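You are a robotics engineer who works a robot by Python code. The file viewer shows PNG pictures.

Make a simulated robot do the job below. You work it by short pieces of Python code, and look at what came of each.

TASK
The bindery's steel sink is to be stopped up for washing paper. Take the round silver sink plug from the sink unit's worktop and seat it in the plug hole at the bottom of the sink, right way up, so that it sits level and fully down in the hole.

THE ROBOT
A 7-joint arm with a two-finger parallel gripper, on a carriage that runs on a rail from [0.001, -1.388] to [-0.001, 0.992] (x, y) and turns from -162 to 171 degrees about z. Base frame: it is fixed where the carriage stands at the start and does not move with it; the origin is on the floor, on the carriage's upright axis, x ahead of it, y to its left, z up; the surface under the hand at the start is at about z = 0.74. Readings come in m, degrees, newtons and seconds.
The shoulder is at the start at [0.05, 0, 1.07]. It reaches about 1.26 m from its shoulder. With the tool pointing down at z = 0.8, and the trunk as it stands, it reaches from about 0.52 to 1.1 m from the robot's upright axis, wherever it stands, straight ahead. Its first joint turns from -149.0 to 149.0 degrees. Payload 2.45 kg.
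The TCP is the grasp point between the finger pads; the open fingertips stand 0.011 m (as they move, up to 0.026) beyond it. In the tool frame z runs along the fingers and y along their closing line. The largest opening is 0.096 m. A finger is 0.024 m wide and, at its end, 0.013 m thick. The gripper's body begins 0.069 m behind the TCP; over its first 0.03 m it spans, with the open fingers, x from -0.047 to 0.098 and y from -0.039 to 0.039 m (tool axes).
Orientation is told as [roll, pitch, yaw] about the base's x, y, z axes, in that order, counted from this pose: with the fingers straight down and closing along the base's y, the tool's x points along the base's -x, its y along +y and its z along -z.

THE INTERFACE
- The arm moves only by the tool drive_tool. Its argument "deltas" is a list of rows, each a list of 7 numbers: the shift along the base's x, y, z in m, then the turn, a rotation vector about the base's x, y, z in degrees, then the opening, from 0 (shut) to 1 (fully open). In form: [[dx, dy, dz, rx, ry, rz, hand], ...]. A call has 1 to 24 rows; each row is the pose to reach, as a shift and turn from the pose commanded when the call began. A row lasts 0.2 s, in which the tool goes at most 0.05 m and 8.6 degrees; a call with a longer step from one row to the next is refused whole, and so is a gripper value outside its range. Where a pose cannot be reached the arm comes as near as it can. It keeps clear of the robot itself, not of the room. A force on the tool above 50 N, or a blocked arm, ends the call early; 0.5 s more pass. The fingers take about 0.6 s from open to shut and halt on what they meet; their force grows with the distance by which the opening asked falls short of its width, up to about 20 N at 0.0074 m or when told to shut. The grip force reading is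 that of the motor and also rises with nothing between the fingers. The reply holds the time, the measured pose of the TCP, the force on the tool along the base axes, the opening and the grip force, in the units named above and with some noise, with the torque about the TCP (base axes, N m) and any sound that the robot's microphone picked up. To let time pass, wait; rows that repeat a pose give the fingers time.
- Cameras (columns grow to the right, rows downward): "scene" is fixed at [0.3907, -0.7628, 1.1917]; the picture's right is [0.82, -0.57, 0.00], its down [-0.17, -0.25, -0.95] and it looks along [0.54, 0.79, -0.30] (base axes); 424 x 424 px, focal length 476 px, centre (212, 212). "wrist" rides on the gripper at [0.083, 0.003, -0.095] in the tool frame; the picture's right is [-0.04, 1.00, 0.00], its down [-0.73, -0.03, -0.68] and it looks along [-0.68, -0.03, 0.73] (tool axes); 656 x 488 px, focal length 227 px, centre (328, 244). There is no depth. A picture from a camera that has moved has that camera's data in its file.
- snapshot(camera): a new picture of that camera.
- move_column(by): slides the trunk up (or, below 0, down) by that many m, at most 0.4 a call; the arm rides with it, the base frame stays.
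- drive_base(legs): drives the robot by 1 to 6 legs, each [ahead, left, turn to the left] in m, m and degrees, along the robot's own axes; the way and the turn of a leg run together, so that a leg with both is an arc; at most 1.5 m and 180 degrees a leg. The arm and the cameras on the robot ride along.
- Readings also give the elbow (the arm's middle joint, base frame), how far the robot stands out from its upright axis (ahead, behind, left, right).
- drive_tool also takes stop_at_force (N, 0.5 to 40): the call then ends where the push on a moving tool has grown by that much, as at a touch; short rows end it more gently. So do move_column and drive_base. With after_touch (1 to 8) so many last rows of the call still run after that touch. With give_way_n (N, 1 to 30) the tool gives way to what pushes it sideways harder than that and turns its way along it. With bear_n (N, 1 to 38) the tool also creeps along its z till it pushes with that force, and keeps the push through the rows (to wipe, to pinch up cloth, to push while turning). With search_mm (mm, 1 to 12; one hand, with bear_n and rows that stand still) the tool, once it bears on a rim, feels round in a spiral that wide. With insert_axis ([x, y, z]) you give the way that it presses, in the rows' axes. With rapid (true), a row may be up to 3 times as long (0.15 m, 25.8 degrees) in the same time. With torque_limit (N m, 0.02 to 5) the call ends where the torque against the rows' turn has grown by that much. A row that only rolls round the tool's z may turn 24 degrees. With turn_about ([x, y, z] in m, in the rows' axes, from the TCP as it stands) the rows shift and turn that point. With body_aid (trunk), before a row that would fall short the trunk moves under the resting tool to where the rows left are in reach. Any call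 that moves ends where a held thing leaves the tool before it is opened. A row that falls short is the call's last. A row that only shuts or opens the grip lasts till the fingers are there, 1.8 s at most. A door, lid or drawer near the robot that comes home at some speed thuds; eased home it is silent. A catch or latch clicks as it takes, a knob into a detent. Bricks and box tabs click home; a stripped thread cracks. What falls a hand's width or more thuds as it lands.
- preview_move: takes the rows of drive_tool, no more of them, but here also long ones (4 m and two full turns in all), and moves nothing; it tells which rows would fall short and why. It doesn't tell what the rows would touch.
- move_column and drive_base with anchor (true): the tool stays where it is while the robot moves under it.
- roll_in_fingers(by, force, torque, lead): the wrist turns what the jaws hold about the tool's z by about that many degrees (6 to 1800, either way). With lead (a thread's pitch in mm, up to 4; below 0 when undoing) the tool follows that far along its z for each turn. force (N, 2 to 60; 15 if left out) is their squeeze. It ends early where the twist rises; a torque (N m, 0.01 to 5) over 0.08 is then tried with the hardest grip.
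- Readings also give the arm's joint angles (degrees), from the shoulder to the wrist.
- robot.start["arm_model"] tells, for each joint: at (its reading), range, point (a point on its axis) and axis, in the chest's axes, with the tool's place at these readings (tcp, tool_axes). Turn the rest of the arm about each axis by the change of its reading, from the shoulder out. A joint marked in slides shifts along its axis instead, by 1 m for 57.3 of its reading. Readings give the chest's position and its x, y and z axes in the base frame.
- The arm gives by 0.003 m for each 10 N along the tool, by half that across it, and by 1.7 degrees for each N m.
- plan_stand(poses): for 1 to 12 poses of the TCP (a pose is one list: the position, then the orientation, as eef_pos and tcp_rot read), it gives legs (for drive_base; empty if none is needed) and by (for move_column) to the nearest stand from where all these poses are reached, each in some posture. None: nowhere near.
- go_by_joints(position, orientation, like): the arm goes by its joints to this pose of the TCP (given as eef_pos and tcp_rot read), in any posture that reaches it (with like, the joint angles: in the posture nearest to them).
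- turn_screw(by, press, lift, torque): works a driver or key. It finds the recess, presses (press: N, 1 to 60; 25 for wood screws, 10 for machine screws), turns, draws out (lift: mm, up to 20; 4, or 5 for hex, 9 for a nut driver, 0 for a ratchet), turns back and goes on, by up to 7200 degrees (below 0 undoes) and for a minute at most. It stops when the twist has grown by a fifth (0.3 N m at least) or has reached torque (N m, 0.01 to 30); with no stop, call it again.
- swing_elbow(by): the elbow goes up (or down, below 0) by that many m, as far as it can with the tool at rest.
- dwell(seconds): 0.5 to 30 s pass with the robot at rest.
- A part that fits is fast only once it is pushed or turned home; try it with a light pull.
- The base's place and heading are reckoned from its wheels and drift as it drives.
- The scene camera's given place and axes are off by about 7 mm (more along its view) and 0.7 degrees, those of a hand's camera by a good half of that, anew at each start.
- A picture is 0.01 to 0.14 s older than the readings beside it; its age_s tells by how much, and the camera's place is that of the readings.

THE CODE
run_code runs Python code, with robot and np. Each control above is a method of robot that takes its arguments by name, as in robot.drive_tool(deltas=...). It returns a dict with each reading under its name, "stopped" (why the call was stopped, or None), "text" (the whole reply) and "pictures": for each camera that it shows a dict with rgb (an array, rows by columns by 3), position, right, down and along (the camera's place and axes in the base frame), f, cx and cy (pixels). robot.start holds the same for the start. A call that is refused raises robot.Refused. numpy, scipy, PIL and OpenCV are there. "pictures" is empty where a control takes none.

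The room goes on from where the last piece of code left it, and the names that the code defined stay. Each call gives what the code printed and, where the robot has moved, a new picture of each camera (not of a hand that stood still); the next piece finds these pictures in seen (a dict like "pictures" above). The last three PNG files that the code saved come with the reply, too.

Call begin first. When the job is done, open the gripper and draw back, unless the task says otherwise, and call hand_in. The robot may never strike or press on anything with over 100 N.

Request:
begin()

```text
The code runs in /workdir/runs/start0.
t: 0.0
eef_pos: [0.8692, -0.2771, 1.146]
tcp_rot: [0.0, 0.1, 0.0]
force: [-0.3, -0.3, -1.2]
wrist_torque: [0.02, 0.02, -0.01]
gripper_width: 0.096
finger_force: 0.1
joint angles: [18.7, 108.7, 13.0, 13.0, 0.0, -108.7, -18.7]
elbow: [0.7794, -0.2463, 1.3277]
trunk travel left (down, up): [-0.575, 0.135]
robot x, y, heading: [-0.0035, -0.0015, 0.2]
stands out: [0.917, 0.267, 1.202, 1.599]
chest position: [-0.0, -0.0003, 1.07]
chest axes: [[1.0, 0.0, 0.0], [0.0, 1.0, 0.0], [0.0, 0.0, 1.0]]
at 0 s; pictures: scene, wrist
```

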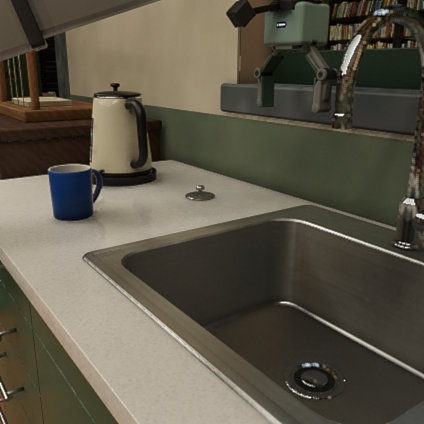

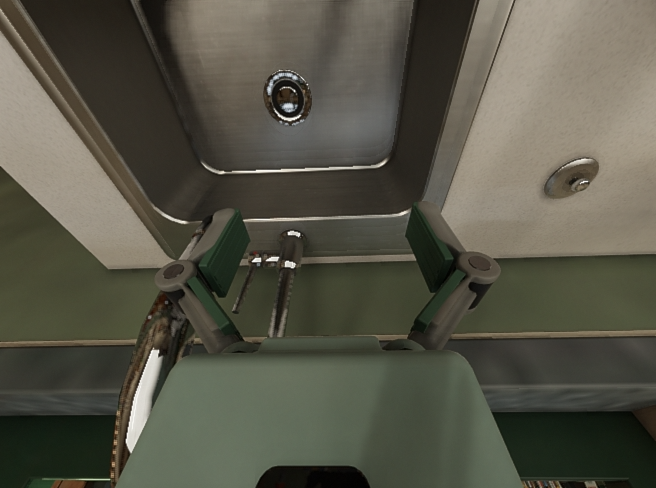

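```python
import numpy as np
from PIL import Image
s=robot.start
print({k:v for k,v in s.items() if k not in('pictures','text')})
for n,p in s['pictures'].items():
    print(n,{k:v for k,v in p.items() if k!='rgb'})
def crop(p,box,sc,name):
    im=Image.fromarray(p['rgb']).crop(box)
    im=im.resize((im.width*sc,im.height*sc),Image.BICUBIC); im.save(name)
P0=s['pictures']
crop(P0['scene'],(170,170,230,215),14,'a.png')
crop(P0['scene'],(270,340,360,415),10,'b.png')
crop(P0['wrist'],(530,140,620,215),10,'c.png')
```

```text
{'stopped': None, 't': 0.0, 'eef_pos': [0.8692, -0.2771, 1.146], 'tcp_rot': [0.0, 0.1, 0.0], 'force': [-0.3, -0.3, -1.2], 'wrist_torque': [0.02, 0.02, -0.01], 'gripper_width': 0.096, 'finger_force': 0.1, 'joint angles': [18.7, 108.7, 13.0, 13.0, 0.0, -108.7, -18.7], 'elbow': [0.7794, -0.2463, 1.3277], 'trunk travel left (down, up)': [-0.575, 0.135], 'robot x, y, heading': [-0.0035, -0.0015, 0.2], 'stands out': [0.917, 0.267, 1.202, 1.599], 'chest position': [-0.0, -0.0003, 1.07], 'chest axes': [[1.0, 0.0, 0.0], [0.0, 1.0, 0.0], [0.0, 0.0, 1.0]], 'arm_model': {'at': [18.72, 108.66, 13.0, 13.0, -0.01, -108.66, -18.73], 'range': [[-147.0, 147.0], [38.0, 138.0], [0.0, 17.0], [0.0, 17.0], [-164.0, 164.0], [-115.0, 115.0], [-172.0, 172.0]], 'point': [[0.05, 0.0, -0.13], [0.05, 0.0, 0.0], [0.5587, -0.1724, 0.1814], [0.7802, -0.2475, 0.2604], [0.7802, -0.2475, 0.2604], [0.87, -0.2779, 0.2924], [0.87, -0.2779, 0.2274]], 'axis': [[0.0, 0.0, -1.0], [-0.321, -0.9471, 0.0], [0.8973, -0.3041, 0.32], [0.8973, -0.3041, 0.32], [0.8973, -0.3041, 0.32], [-0.321, -0.9471, 0.0001], [-0.0001, -0.0001, -1.0]], 'slides': [False, False, True, True, False, False, False], 'tcp': [0.8699, -0.2779, 0.0758], 'tool_axes': [[-1.0, 0.0, 0.0001], [0.0, 1.0, -0.0001], [-0.0001, -0.0001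, -1.0]]}}
scene {'position': array([ 0.3907, -0.7628,  1.1917]), 'right': array([ 0.8235, -0.5674,  0.    ]), 'down': array([-0.1705, -0.2475, -0.9538]), 'along': array([ 0.5411,  0.7854, -0.3006]), 'f': 475.6, 'cx': 212.0, 'cy': 212.0, 'age_s': 0.104}
wrist {'position': array([ 0.7879, -0.2745,  1.2406]), 'right': array([ 4.120e-02,  9.992e-01, -3.000e-04]), 'down': array([ 0.7343, -0.0301,  0.6781]), 'along': array([ 0.6776, -0.0281, -0.7349]), 'f': 226.8, 'cx': 328.0, 'cy': 244.0, 'age_s': 0.035}
at 0 s; pictures: a.png, b.png, c.png
```

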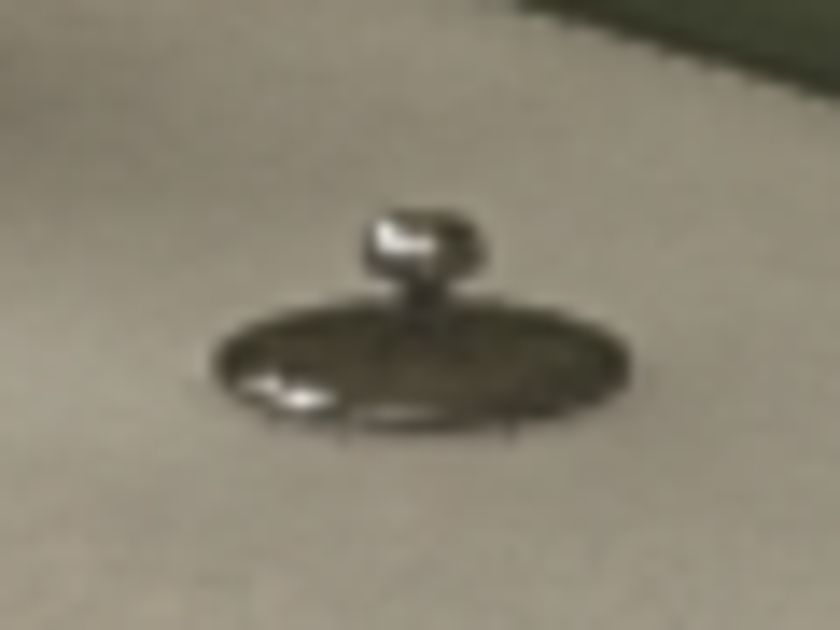

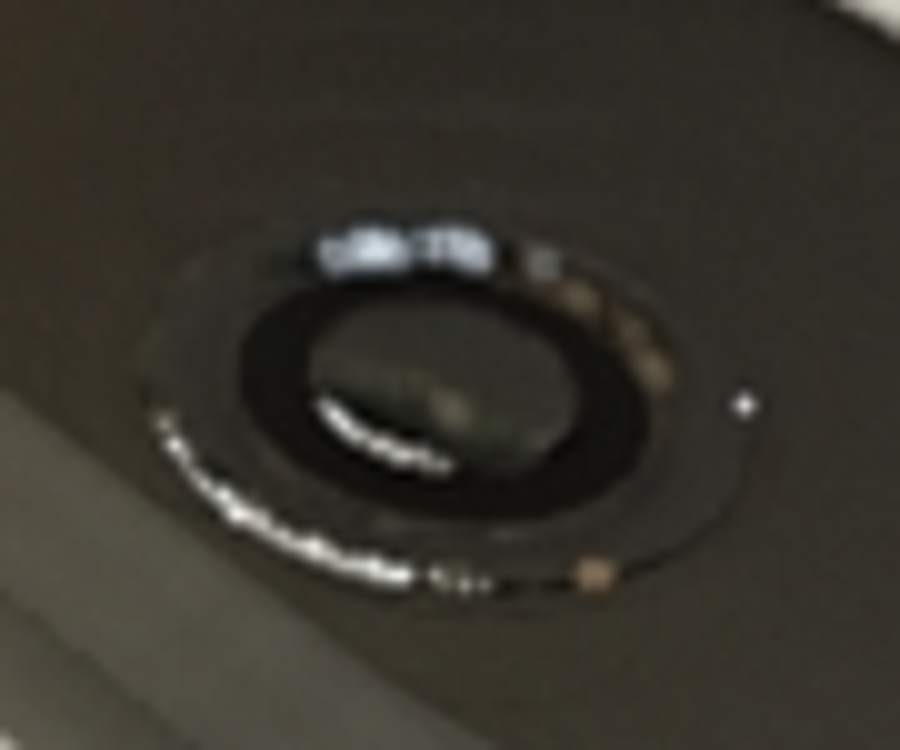

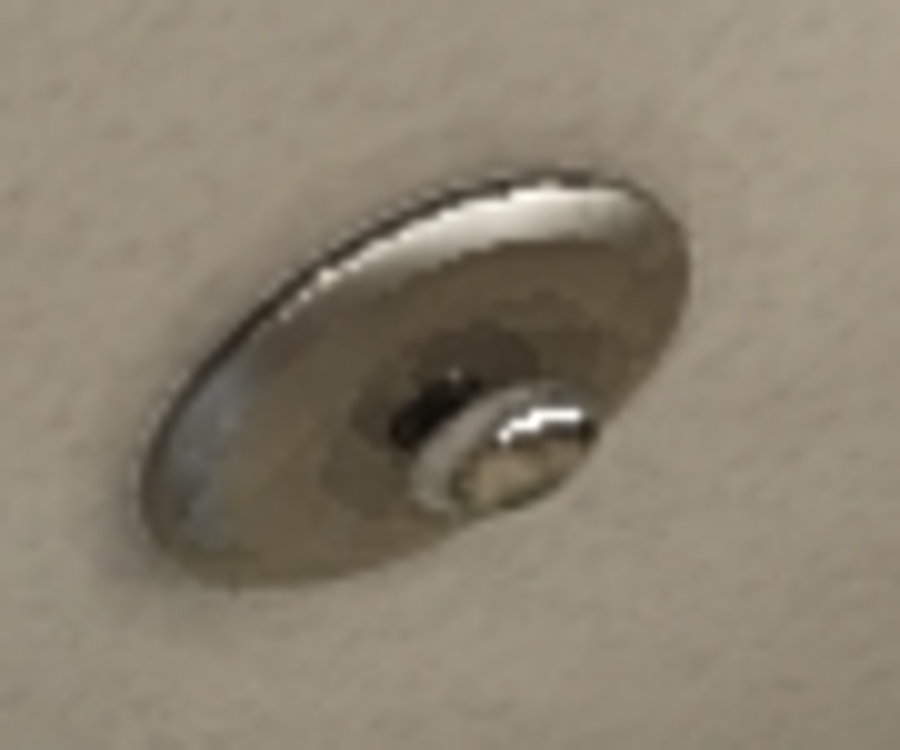

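```python
def ray(p,u,v):
    d=p['along']+p['right']*(u-p['cx'])/p['f']+p['down']*(v-p['cy'])/p['f']
    return np.array(p['position']),d/np.linalg.norm(d)
def tri(*obs):
    A=np.zeros((3,3));b=np.zeros(3);R=[]
    for p,u,v in obs:
        o,d=ray(p,u,v);M=np.eye(3)-np.outer(d,d);A+=M;b+=M@o;R.append((o,M))
    X=np.linalg.solve(A,b)
    return X,[float(np.linalg.norm(M@(X-o))) for o,M in R]
def onz(p,u,v,z):
    o,d=ray(p,u,v);return o+d*(z-o[2])/d[2]
def proj(p,X):
    d=np.array(X)-p['position'];w=d@p['along']
    return np.array([p['cx']+p['f']*(d@p['right'])/w,p['cy']+p['f']*(d@p['down'])/w])
np.set_printoptions(precision=4,suppress=True)
S,W=P0['scene'],P0['wrist']
print('knob',tri((S,200.4,187.5),(W,580.5,185.3)))
print('disc',tri((S,200.2,196.1),(W,571.6,178)))
print('hole',tri((S,314.5,379.5),(W,288,97)))
print('tapbase',tri((S,407,245),(W,292,237)))
for z in (0.9,0.91,0.92):
    print(z,[onz(S,u,v,z) for u,v in[(83,256),(307,205),(165,160)]], [onz(W,u,v,z) for u,v in [(437,238),(170,255),(108,268),(0,10),(514,0)]])
crop(W,(250,55,330,140),10,'a.png')
crop(W,(0,0,656,488),2,'b.png')
crop(S,(0,0,424,424),3,'c.png')
```

```text
knob (array([0.9744, 0.1209, 0.9154]), [0.00620110607361815, 0.006201106073618471])
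disc (array([0.9723, 0.12  , 0.8956]), [0.005486341886938675, 0.005486341886938894])
hole (array([ 0.868 , -0.3511,  0.7347]), [0.004562562729145782, 0.0045625627291457325])
tapbase (array([ 1.0639, -0.3517,  0.9117]), [0.005492109627271362, 0.005492109627271466])
0.9 [array([ 0.6172, -0.0753,  0.9   ]), array([ 1.1115, -0.075 ,  0.9   ]), array([1.1015, 0.5277, 0.9   ])] [array([ 1.0946, -0.0696,  0.9   ]), array([ 1.1201, -0.6267,  0.9   ]), array([ 1.1555, -0.7886,  0.9   ]), array([ 0.7547, -0.617 ,  0.9   ]), array([ 0.7696, -0.0829,  0.9   ])]
0.91 [array([ 0.6095, -0.0989,  0.91  ]), array([ 1.0868, -0.0986,  0.91  ]), array([1.0771, 0.4835, 0.91  ])] [array([ 1.0856, -0.0756,  0.91  ]), array([ 1.1104, -0.6163,  0.91  ]), array([ 1.1447, -0.7735,  0.91  ]), array([ 0.7557, -0.6069,  0.91  ]), array([ 0.7702, -0.0886,  0.91  ])]
0.92 [array([ 0.6017, -0.1225,  0.92  ]), array([ 1.0621, -0.1221,  0.92  ]), array([1.0527, 0.4392, 0.92  ])] [array([ 1.0766, -0.0817,  0.92  ]), array([ 1.1006, -0.606 ,  0.92  ]), array([ 1.1339, -0.7584,  0.92  ]), array([ 0.7567, -0.5969,  0.92  ]), array([ 0.7707, -0.0942,  0.92  ])]
at 0 s; pictures: a.png, b.png, c.png
```

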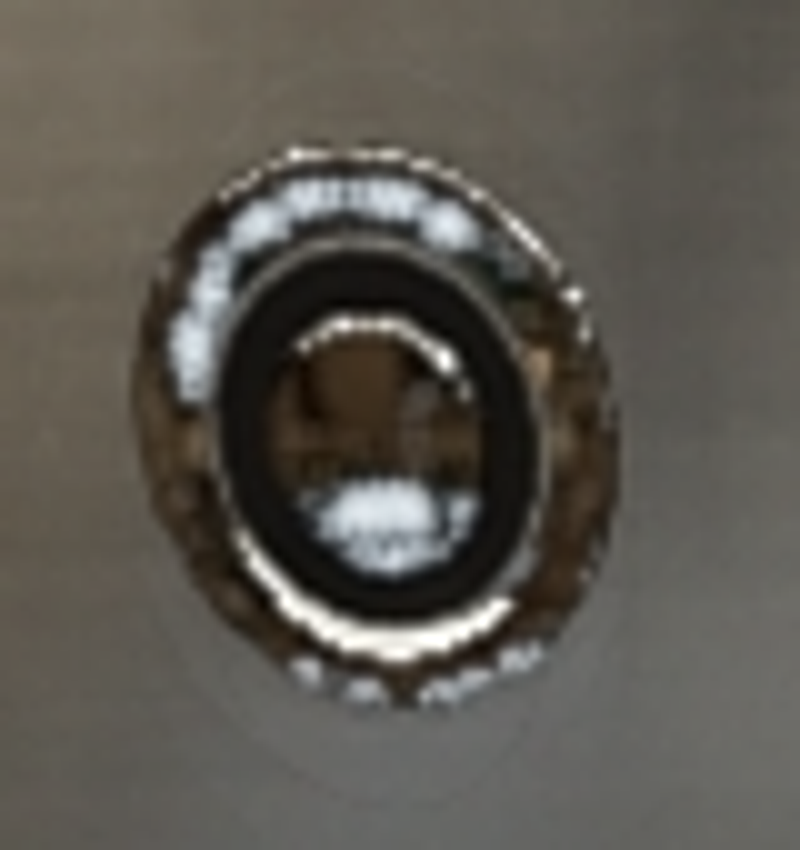

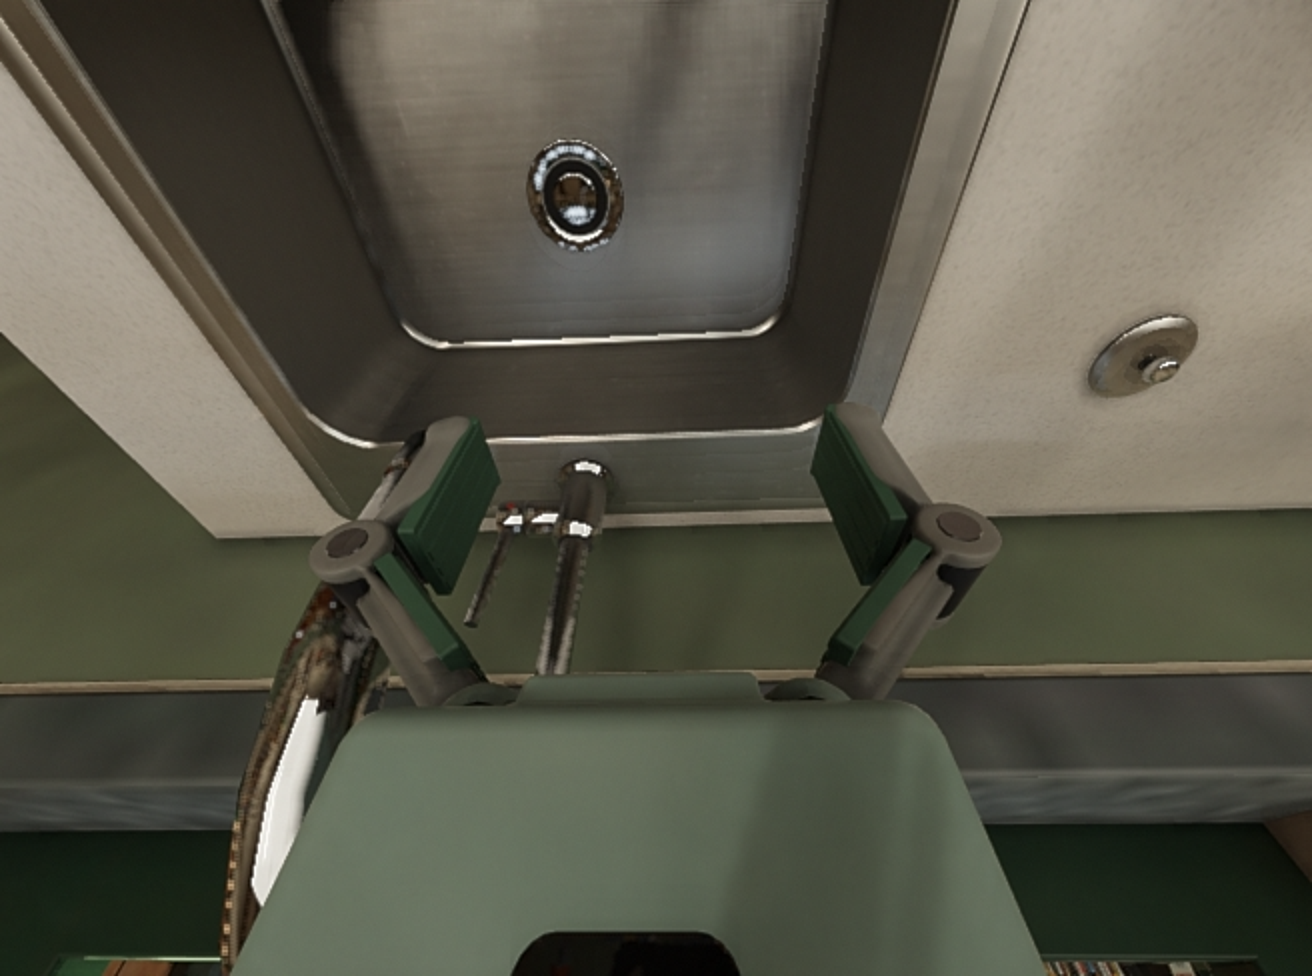

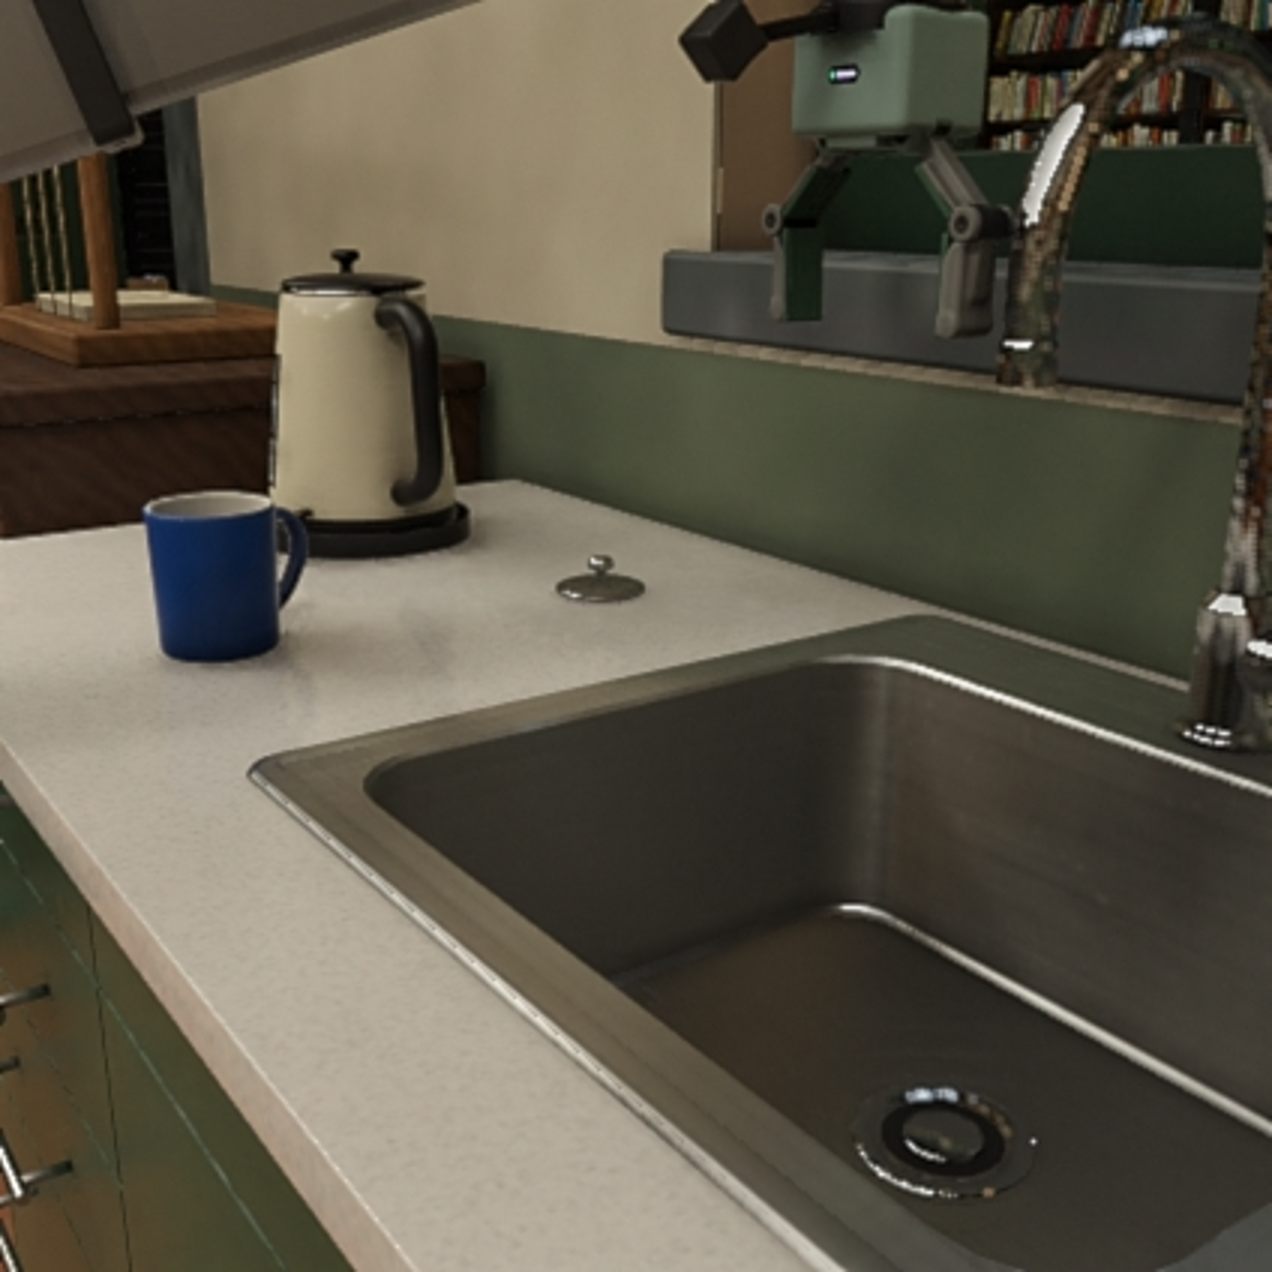

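```python
from scipy.spatial.transform import Rotation as Rot
print('mug',onz(S,73,213,0.9),'kettle',onz(S,122,178,0.9))
for nm,(u,v) in {'spout':(342,128),'top':(392,8)}.items():
    o,d=ray(S,u,v);print(nm,o+d*(-0.35-o[1])/d[1])
last=dict(s); grip=1.0
def show(r):
    print({k:r.get(k) for k in ('stopped','t','eef_pos','tcp_rot','force','wrist_torque','gripper_width','finger_force','joint angles','trunk travel left (down, up)')})
def rows_for(d,rv=(0,0,0),g=None,step=0.03,astep=6,hold=1):
    d=np.array(d,float);rv=np.array(rv,float)
    g=grip if g is None else g
    n=max(1,int(np.ceil(max(np.linalg.norm(d)/step,np.linalg.norm(rv)/astep))))
    rows=[list(d*(i+1)/n)+list(rv*(i+1)/n)+[g] for i in range(n)]
    rows+= [rows[-1]]*hold
    return [[float(x) for x in r] for r in rows]
def rel(d,rv=(0,0,0),g=None,step=0.03,astep=6,hold=1,**kw):
    global last,grip
    r=robot.drive_tool(deltas=rows_for(d,rv,g,step,astep,hold),**kw)
    if g is not None: grip=g
    last=r;show(r);return r
def goto(p,**kw):
    return rel(np.array(p)-np.array(last['eef_pos']),**kw)
print(robot.preview_move(deltas=rows_for([0,0.2,0]))['text'])
r=rel([0,0.2,0]); P1=r['pictures']; print(P1.keys())
```

```text
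mug [0.6799 0.1536 0.9   ] kettle [0.8895 0.3799 0.9   ]
spout [ 0.8784 -0.35    1.1108]
top [ 0.9554 -0.35    1.2579]
every row is in reach
{'stopped': None, 't': 2.2, 'eef_pos': [0.8699, -0.0772, 1.145], 'tcp_rot': [0.0, 0.1, 0.0], 'force': [1.0, -0.2, 0.9], 'wrist_torque': [-0.01, 0.01, -0.02], 'gripper_width': 0.096, 'finger_force': 0.0, 'joint angles': [5.4, 109.5, 11.8, 11.8, 0.0, -109.5, -5.4], 'trunk travel left (down, up)': [-0.575, 0.135]}
dict_keys([])
at 2 s; pictures: scene, wrist
```

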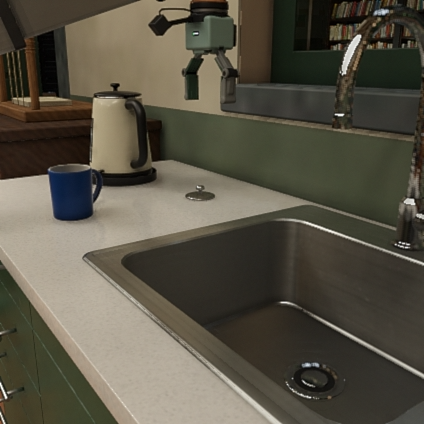

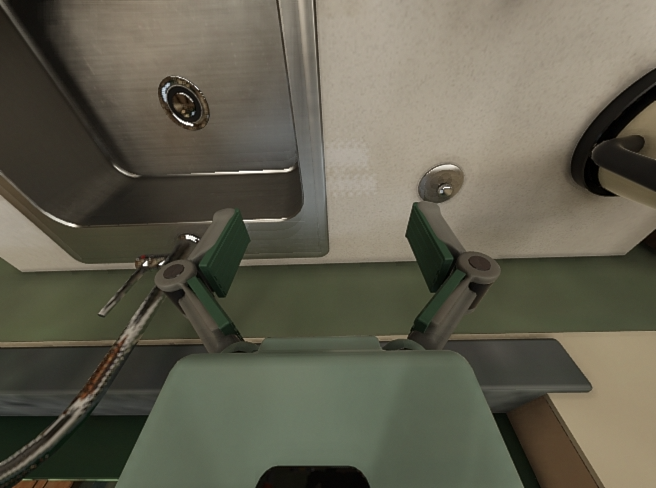

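```python
P1=dict(seen)
r=goto([0.95,0.12,1.10]); P2w=robot.snapshot(camera='wrist')['pictures']['wrist']
r=goto([0.96,0.12,1.00]); P3w=robot.snapshot(camera='wrist')['pictures']['wrist']
P3s=robot.snapshot(camera='scene')['pictures']['scene']
crop(P3s,(60,0,300,240),5,'a.png')
def cropat(p,X,h,sc,name):
    c=proj(p,X);u,v=int(c[0]),int(c[1]);box=(u-h,v-h,u+h,v+h);crop(p,box,sc,name);print(name,box,sc)
cropat(P2w,[0.973,0.12,0.91],50,9,'b.png')
cropat(P3w,[0.973,0.12,0.91],60,8,'c.png')
```

```text
{'stopped': None, 't': 4.4, 'eef_pos': [0.9505, 0.1194, 1.1], 'tcp_rot': [-0.1, 0.2, 0.0], 'force': [0.5, 1.1, 0.4], 'wrist_torque': [0.0, 0.01, -0.03], 'gripper_width': 0.096, 'finger_force': 0.0, 'joint angles': [-7.6, 105.3, 13.8, 13.8, -0.1, -105.3, 7.6], 'trunk travel left (down, up)': [-0.575, 0.135]}
{'stopped': None, 't': 5.9, 'eef_pos': [0.9576, 0.1184, 0.9996], 'tcp_rot': [0.0, 0.1, 0.0], 'force': [1.0, -0.7, 1.0], 'wrist_torque': [-0.01, -0.01, 0.01], 'gripper_width': 0.096, 'finger_force': 0.1, 'joint angles': [-7.4, 99.1, 13.4, 13.4, 0.0, -99.1, 7.4], 'trunk travel left (down, up)': [-0.575, 0.135]}
b.png (279, 99, 379, 199) 9
c.png (268, 121, 388, 241) 8
at 6 s; pictures: scene, wrist, a.png, b.png, c.png
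```

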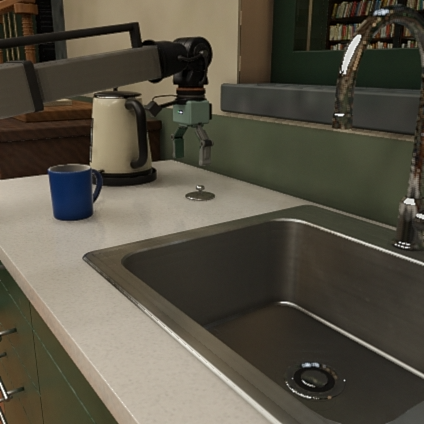

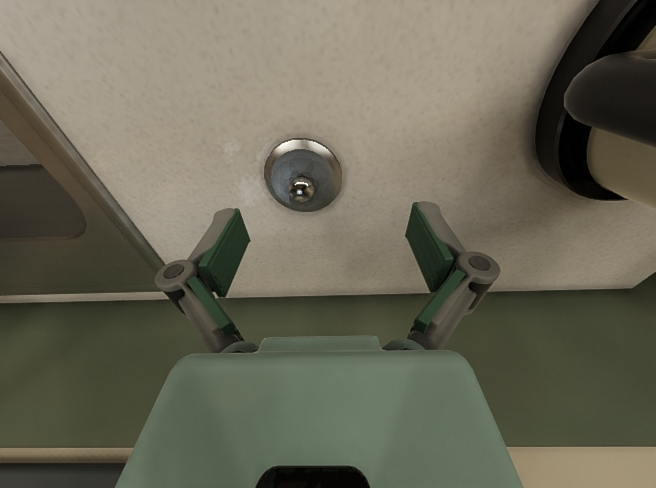

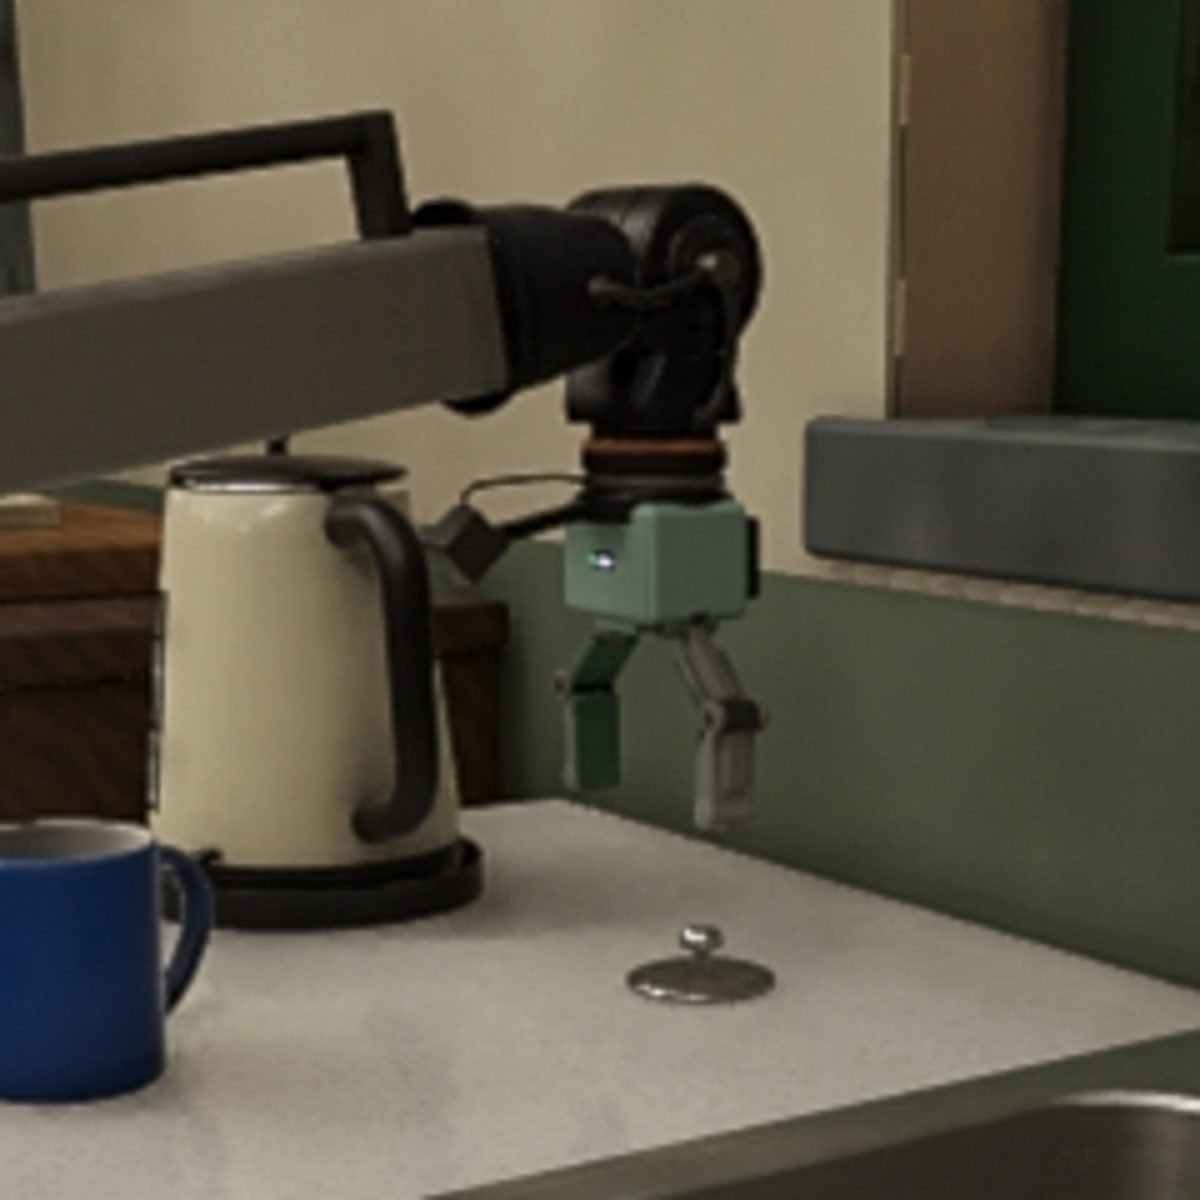

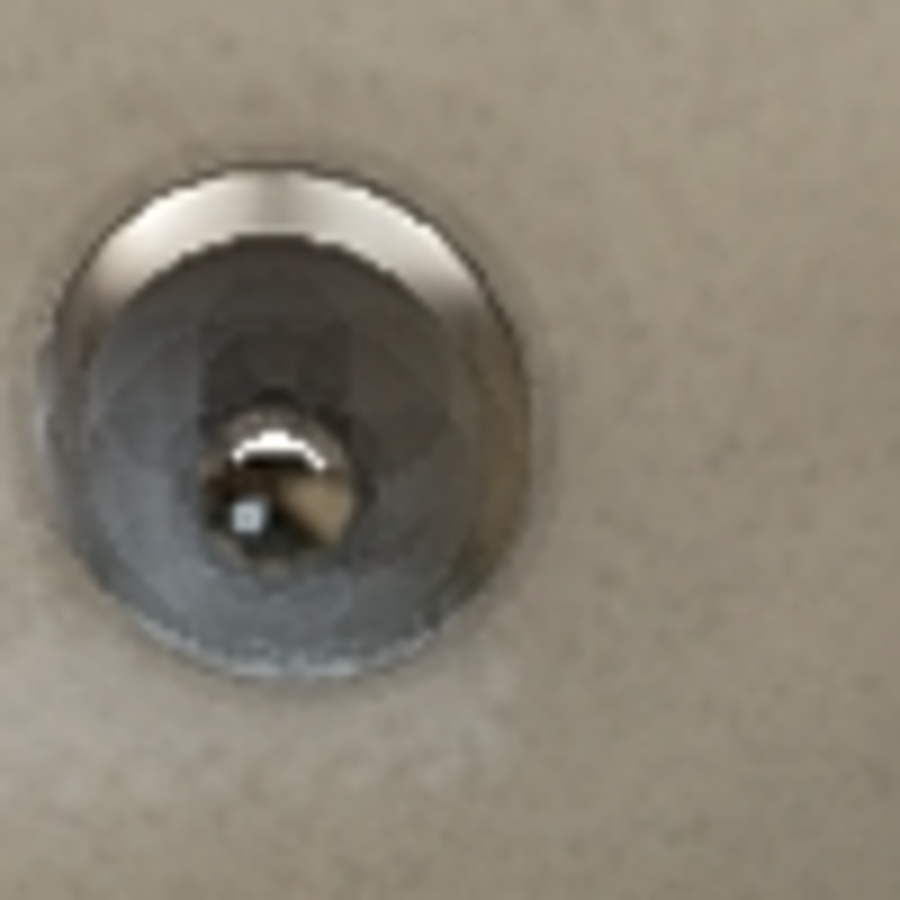

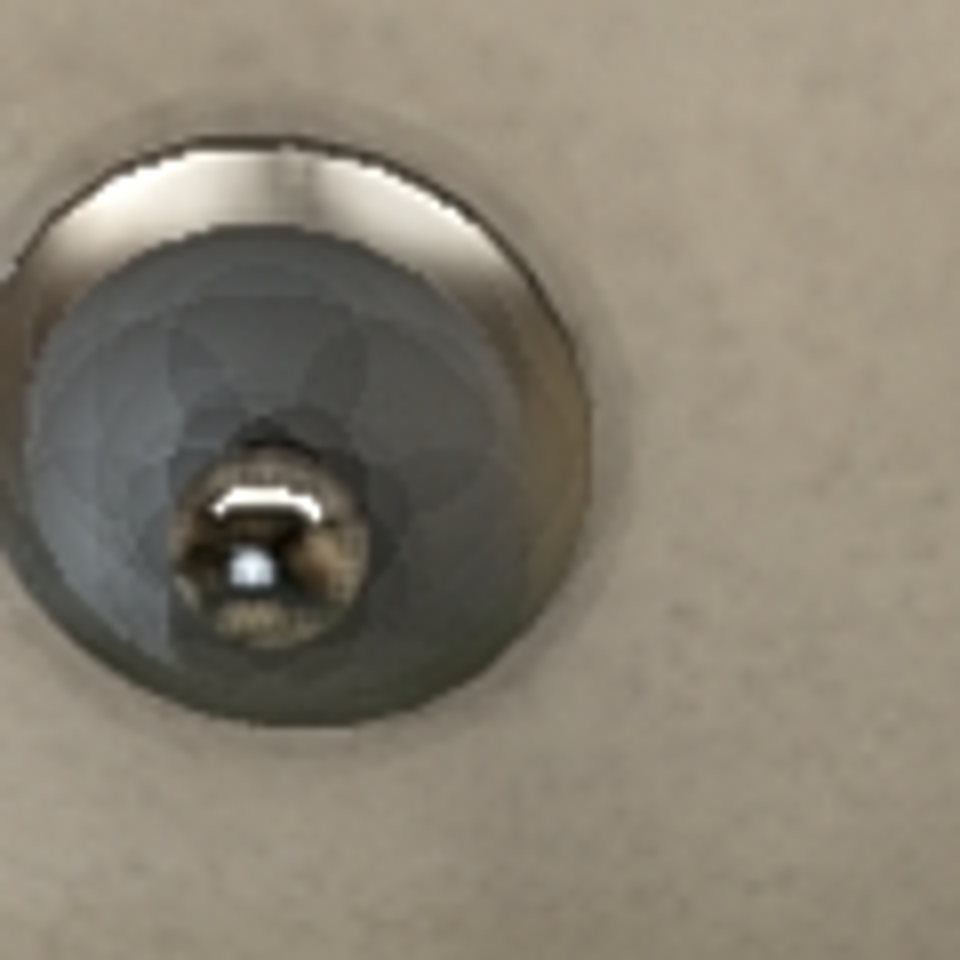

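```python
import cv2
from scipy.optimize import least_squares, minimize
from scipy.ndimage import map_coordinates, gaussian_filter
W1=P1['wrist']
print(tri((W,580.5,185.3),(P2w,309.8,153.4),(P3w,301.75,189.4)))
def projN(p,X):
    d=np.array(X)-p['position'];w=d@p['along']
    return np.stack([p['cx']+p['f']*(d@p['right'])/w,p['cy']+p['f']*(d@p['down'])/w],-1)
def circ(c,r,n=72):
    a=np.linspace(0,2*np.pi,n,endpoint=False)
    return np.stack([c[0]+r*np.cos(a),c[1]+r*np.sin(a),np.full(n,c[2])],-1)
def overlay(p,circles,name,sc=8,pad=12):
    pts=[projN(p,circ(c,r,120)) for c,r in circles];A=np.vstack(pts)
    box=tuple(int(x) for x in(A[:,0].min()-pad,A[:,1].min()-pad,A[:,0].max()+pad,A[:,1].max()+pad))
    im=Image.fromarray(p['rgb']).crop(box);im=np.array(im.resize((im.width*sc,im.height*sc),Image.BICUBIC))
    for q in pts:
        for u,v in q: cv2.circle(im,(int((u-box[0])*sc),int((v-box[1])*sc)),1,(255,0,0),-1)
    if name: Image.fromarray(im).save(name)
    return im
def montage(ims,name):
    h=max(i.shape[0] for i in ims)
    Image.fromarray(np.hstack([np.pad(i,((0,h-i.shape[0]),(0,4),(0,0))) for i in ims])).save(name)
def fitpts(obs,x0):
    def res(x):
        o=[]
        for p,pts in obs:
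            for u,v in pts:
                X=onz(p,u,v,x[2]);o.append((np.hypot(X[0]-x[0],X[1]-x[1])-x[3])*1000)
        return o
    f=least_squares(res,x0);return f.x,np.round(f.fun,1)
def cv(box,sc,pts): return [(box[0]+a/sc,box[1]+b/sc) for a,b in pts]
obs=[(W,cv((530,140),10,[(140,490),(230,588),(420,555),(690,270),(560,170),(300,265),(640,390)])),
(P2w,cv((279,99),9,[(275,160),(532,430),(300,683),(42,420),(100,240),(460,245),(470,600),(110,600)])),
(P3w,cv((268,121),8,[(255,135),(593,450),(305,728),(60,210),(490,225),(500,650),(80,660)]))]
x,f=fitpts(obs,[0.96,0.1,0.91,0.032]);print(x,f)
montage([overlay(p,[(x[:3],x[3])],None,5) for p in (W,W1,P2w,P3w)],'a.png')
plug=x
```

```text
(array([0.9691, 0.0974, 0.9303]), [0.0004894837504056122, 0.0009328879147677886, 0.0009073344337493878])
[0.9694 0.0969 0.9119 0.0347] [ 0.1  0.2  1.9 -0.1  0.7  2.6  1.4 -0.  -1.4  0.1 -1.3 -0.5 -0.6 -1.3
  0.  -0.2  0.3 -0.4 -1.4  0.5 -0.6  0.1]
at 6 s; pictures: a.png
```

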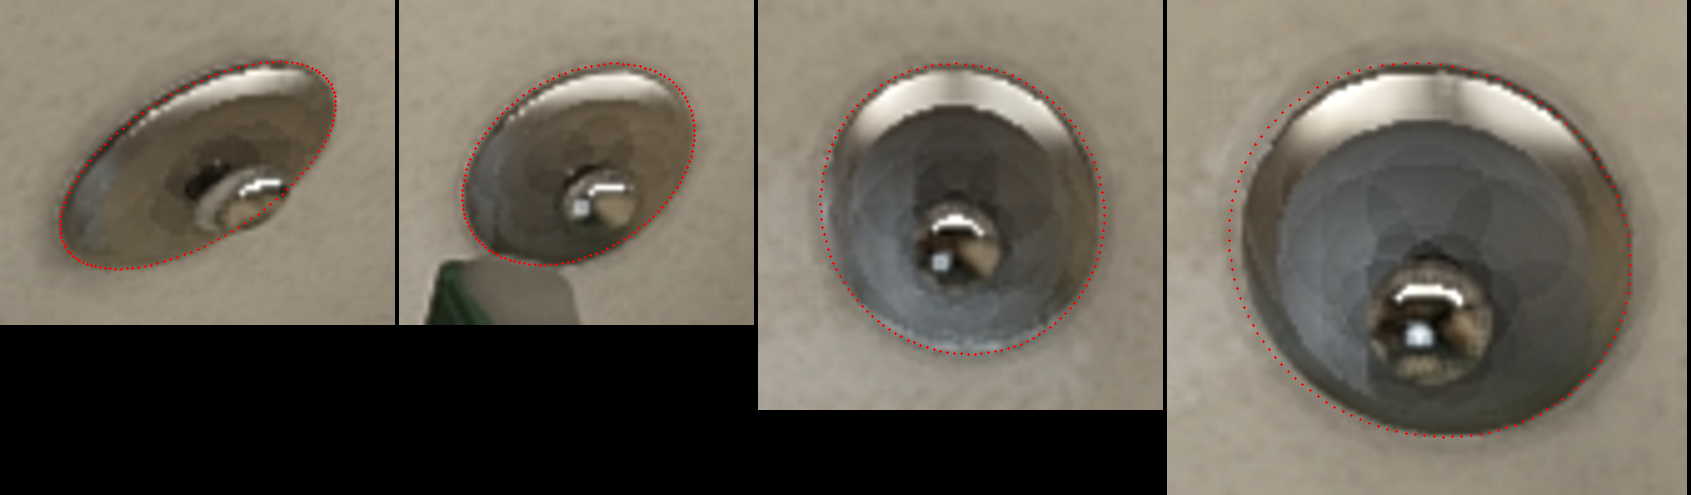

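```python
views=[]
def snap(cam='wrist'):
    r=robot.snapshot(camera=cam);p=r['pictures'][cam]
    p['eef']=np.array(r.get('eef_pos',last['eef_pos']));p['rot']=np.array(r.get('tcp_rot',last['tcp_rot']));return p
goto([0.969,0.097,0.99],hold=3); views.append(snap())
rel([0,0,0],[0,0,45],hold=3); views.append(snap())
rel([0,0,0],[0,0,45],hold=3); views.append(snap())
rel([0,0,0],[0,0,-120],hold=3,astep=7); views.append(snap())
rel([0,0,0],[0,0,30],hold=3); views.append(snap())
montage([overlay(p,[(plug[:3],plug[3])],None,4) for p in views],'a.png')
```

```text
{'stopped': None, 't': 6.8, 'eef_pos': [0.9709, 0.0983, 0.9893], 'tcp_rot': [0.0, 0.1, 0.0], 'force': [-0.2, -0.5, -0.3], 'wrist_torque': [0.0, -0.04, 0.01], 'gripper_width': 0.096, 'finger_force': 0.0, 'joint angles': [-6.1, 98.4, 13.6, 13.6, 0.0, -98.4, 6.1], 'trunk travel left (down, up)': [-0.575, 0.135]}
{'stopped': None, 't': 9.0, 'eef_pos': [0.9695, 0.0981, 0.9915], 'tcp_rot': [0.0, -0.1, 44.9], 'force': [0.7, 0.2, -0.6], 'wrist_torque': [-0.02, -0.01, 0.02], 'gripper_width': 0.096, 'finger_force': 0.1, 'joint angles': [-6.1, 98.5, 13.6, 13.6, 0.0, -98.5, -38.8], 'trunk travel left (down, up)': [-0.575, 0.135]}
{'stopped': None, 't': 11.3, 'eef_pos': [0.9712, 0.0984, 0.9909], 'tcp_rot': [0.1, -0.1, 90.0], 'force': [0.3, -0.3, -0.6], 'wrist_torque': [0.01, 0.01, -0.01], 'gripper_width': 0.096, 'finger_force': 0.1, 'joint angles': [-6.1, 98.5, 13.7, 13.7, 0.0, -98.5, -83.9], 'trunk travel left (down, up)': [-0.575, 0.135]}
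{'stopped': None, 't': 15.6, 'eef_pos': [0.9707, 0.0989, 0.9909], 'tcp_rot': [-0.1, 0.0, -30.1], 'force': [0.1, 0.0, 0.6], 'wrist_torque': [-0.02, -0.01, -0.02], 'gripper_width': 0.096, 'finger_force': 0.1, 'joint angles': [-6.1, 98.5, 13.6, 13.6, -0.1, -98.5, 36.2], 'trunk travel left (down, up)': [-0.575, 0.135]}
{'stopped': None, 't': 17.3, 'eef_pos': [0.9723, 0.0982, 0.9916], 'tcp_rot': [-0.1, -0.1, 0.1], 'force': [0.4, -0.3, -0.5], 'wrist_torque': [-0.01, -0.01, 0.05], 'gripper_width': 0.096, 'finger_force': 0.2, 'joint angles': [-6.1, 98.5, 13.6, 13.6, -0.1, -98.4, 6.1], 'trunk travel left (down, up)': [-0.575, 0.135]}
at 17 s; pictures: scene, wrist
```

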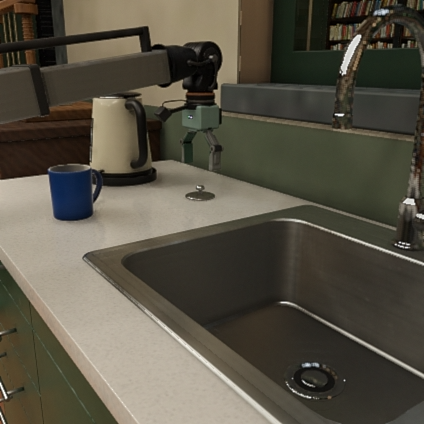

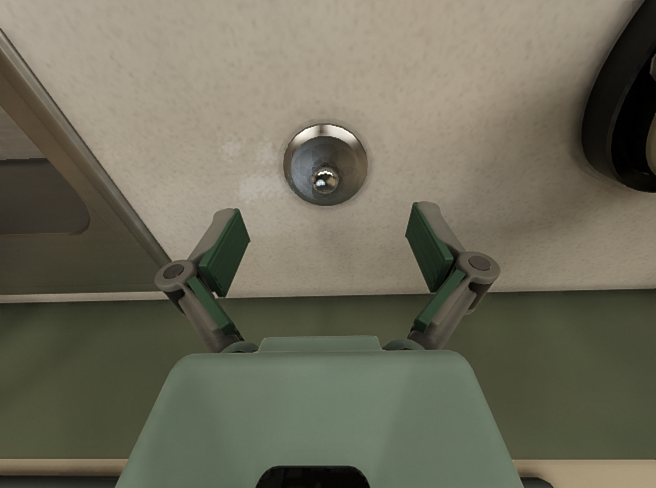

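View /workdir/runs/start0/a.png

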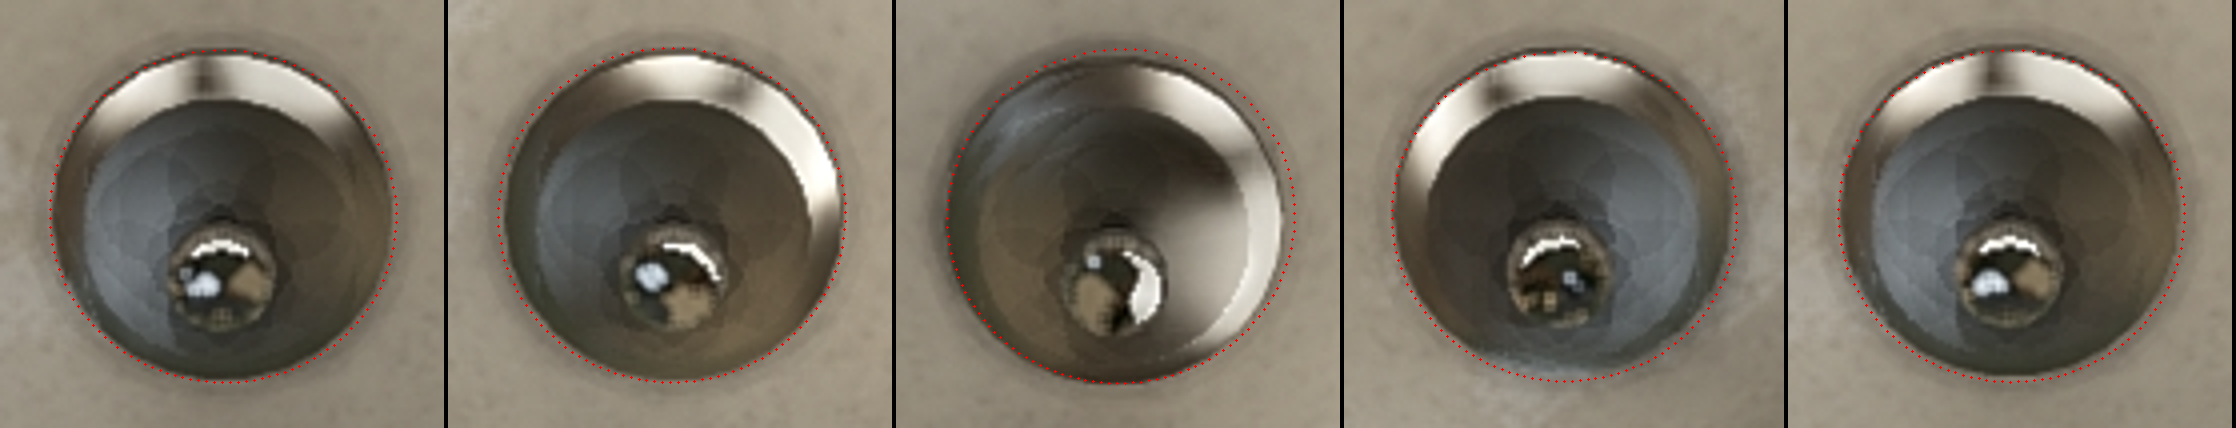

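```python
print('hole',tri((W,288,97),(W1,184,102)))
print('tapbase',tri((W,292,237),(W1,188,241)))
print('rim left inner',[onz(W1,u,v,0.91) for u,v in[(278,5),(291,100),(302,195)]])
print('floor left',[onz(W,u,v,0.74) for u,v in[(413,5),(402,90),(393,150)]])
print('floor back',[onz(W,u,v,0.74) for u,v in[(230,173),(370,166)]])
print('rim back',[onz(W,u,v,0.91) for u,v in[(250,220),(390,215)]])
print('rim front (scene)',[onz(S,u,v,0.9) for u,v in[(130,272),(200,324),(300,401)]])
r=robot.move_column(by=0.08); last=r; show(r)
r=goto([0.87,-0.21,1.03],hold=2)
H1=snap()
```

```text
hole (array([ 0.8719, -0.3541,  0.7349]), [0.00027064680516831135, 0.00027064680516813565])
tapbase (array([ 1.0679, -0.3545,  0.9154]), [0.0007952775008450923, 0.0007952775008452269])
rim left inner [array([ 0.7645, -0.123 ,  0.91  ]), array([ 0.8464, -0.1224,  0.91  ]), array([ 0.981 , -0.1246,  0.91  ])]
floor left [array([ 0.76  , -0.1439,  0.74  ]), array([ 0.8685, -0.1412,  0.74  ]), array([ 0.9776, -0.1411,  0.74  ])]
floor back [array([ 1.0152, -0.5126,  0.74  ]), array([ 1.0116, -0.188 ,  0.74  ])]
rim back [array([ 1.028 , -0.4256,  0.91  ]), array([ 1.0273, -0.1744,  0.91  ])]
rim front (scene) [array([ 0.6524, -0.1724,  0.9   ]), array([ 0.6574, -0.351 ,  0.9   ]), array([ 0.6593, -0.513 ,  0.9   ])]
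{'stopped': None, 't': 18.7, 'eef_pos': [0.9711, 0.098, 1.0708], 'tcp_rot': [-0.1, 0.0, 0.1], 'force': [0.7, 0.0, -0.8], 'wrist_torque': [0.04, 0.02, -0.02], 'gripper_width': 0.096, 'finger_force': 0.1, 'joint angles': [-6.1, 98.4, 13.6, 13.6, -0.1, -98.4, 6.1], 'trunk travel left (down, up)': [-0.655, 0.055]}
{'stopped': None, 't': 21.6, 'eef_pos': [0.8693, -0.2116, 1.0313], 'tcp_rot': [0.0, -0.1, 0.1], 'force': [0.4, 0.2, -0.8], 'wrist_torque': [-0.03, 0.03, 0.02], 'gripper_width': 0.096, 'finger_force': 0.0, 'joint angles': [14.4, 96.7, 11.2, 11.2, 0.0, -96.6, -14.4], 'trunk travel left (down, up)': [-0.655, 0.055]}
at 22 s; pictures: scene, wrist
```

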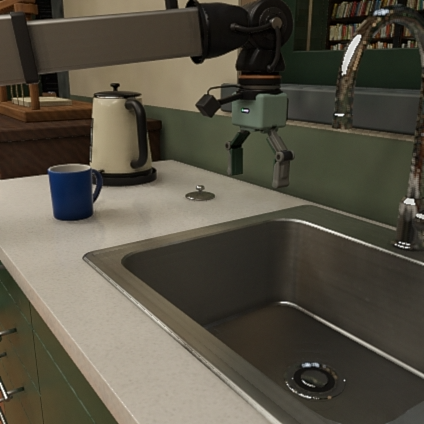

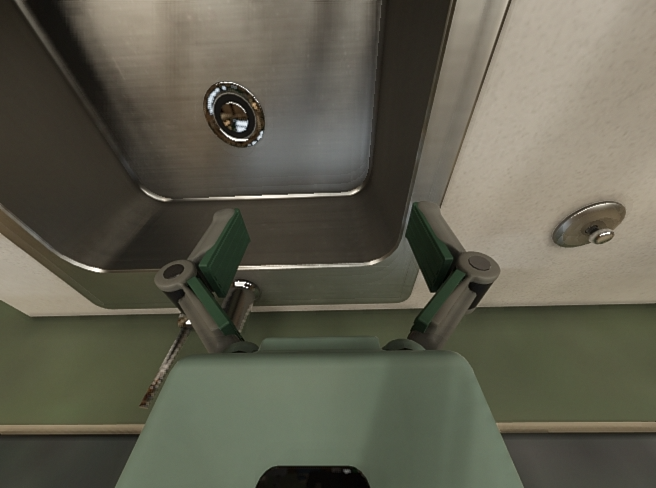

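```python
r=goto([0.87,-0.23,0.92],g=0.6,hold=2,step=0.02); H2=snap()
r=goto([0.87,-0.23,0.80],hold=2,step=0.02,stop_at_force=10); H3=snap()
Ss=snap('scene'); crop(Ss,(124,0,424,424),3,'s1.png')
```

```text
{'stopped': None, 't': 23.4, 'eef_pos': [0.8706, -0.2277, 0.9188], 'tcp_rot': [0.0, -0.1, 0.1], 'force': [0.3, -0.1, 0.3], 'wrist_torque': [0.0, 0.01, 0.01], 'gripper_width': 0.058, 'finger_force': 0.1, 'joint angles': [15.5, 89.0, 11.2, 11.2, 0.0, -89.0, -15.5], 'trunk travel left (down, up)': [-0.655, 0.055]}
{'stopped': None, 't': 28.8, 'eef_pos': [0.8697, -0.2307, 0.7987], 'tcp_rot': [-0.1, -0.1, 0.1], 'force': [0.3, 0.8, 0.1], 'wrist_torque': [0.02, -0.02, 0.0], 'gripper_width': 0.058, 'finger_force': 0.1, 'joint angles': [15.7, 81.1, 11.5, 11.5, 0.0, -81.0, -15.7], 'trunk travel left (down, up)': [-0.655, 0.055]}
at 29 s; pictures: scene, wrist, s1.png
```

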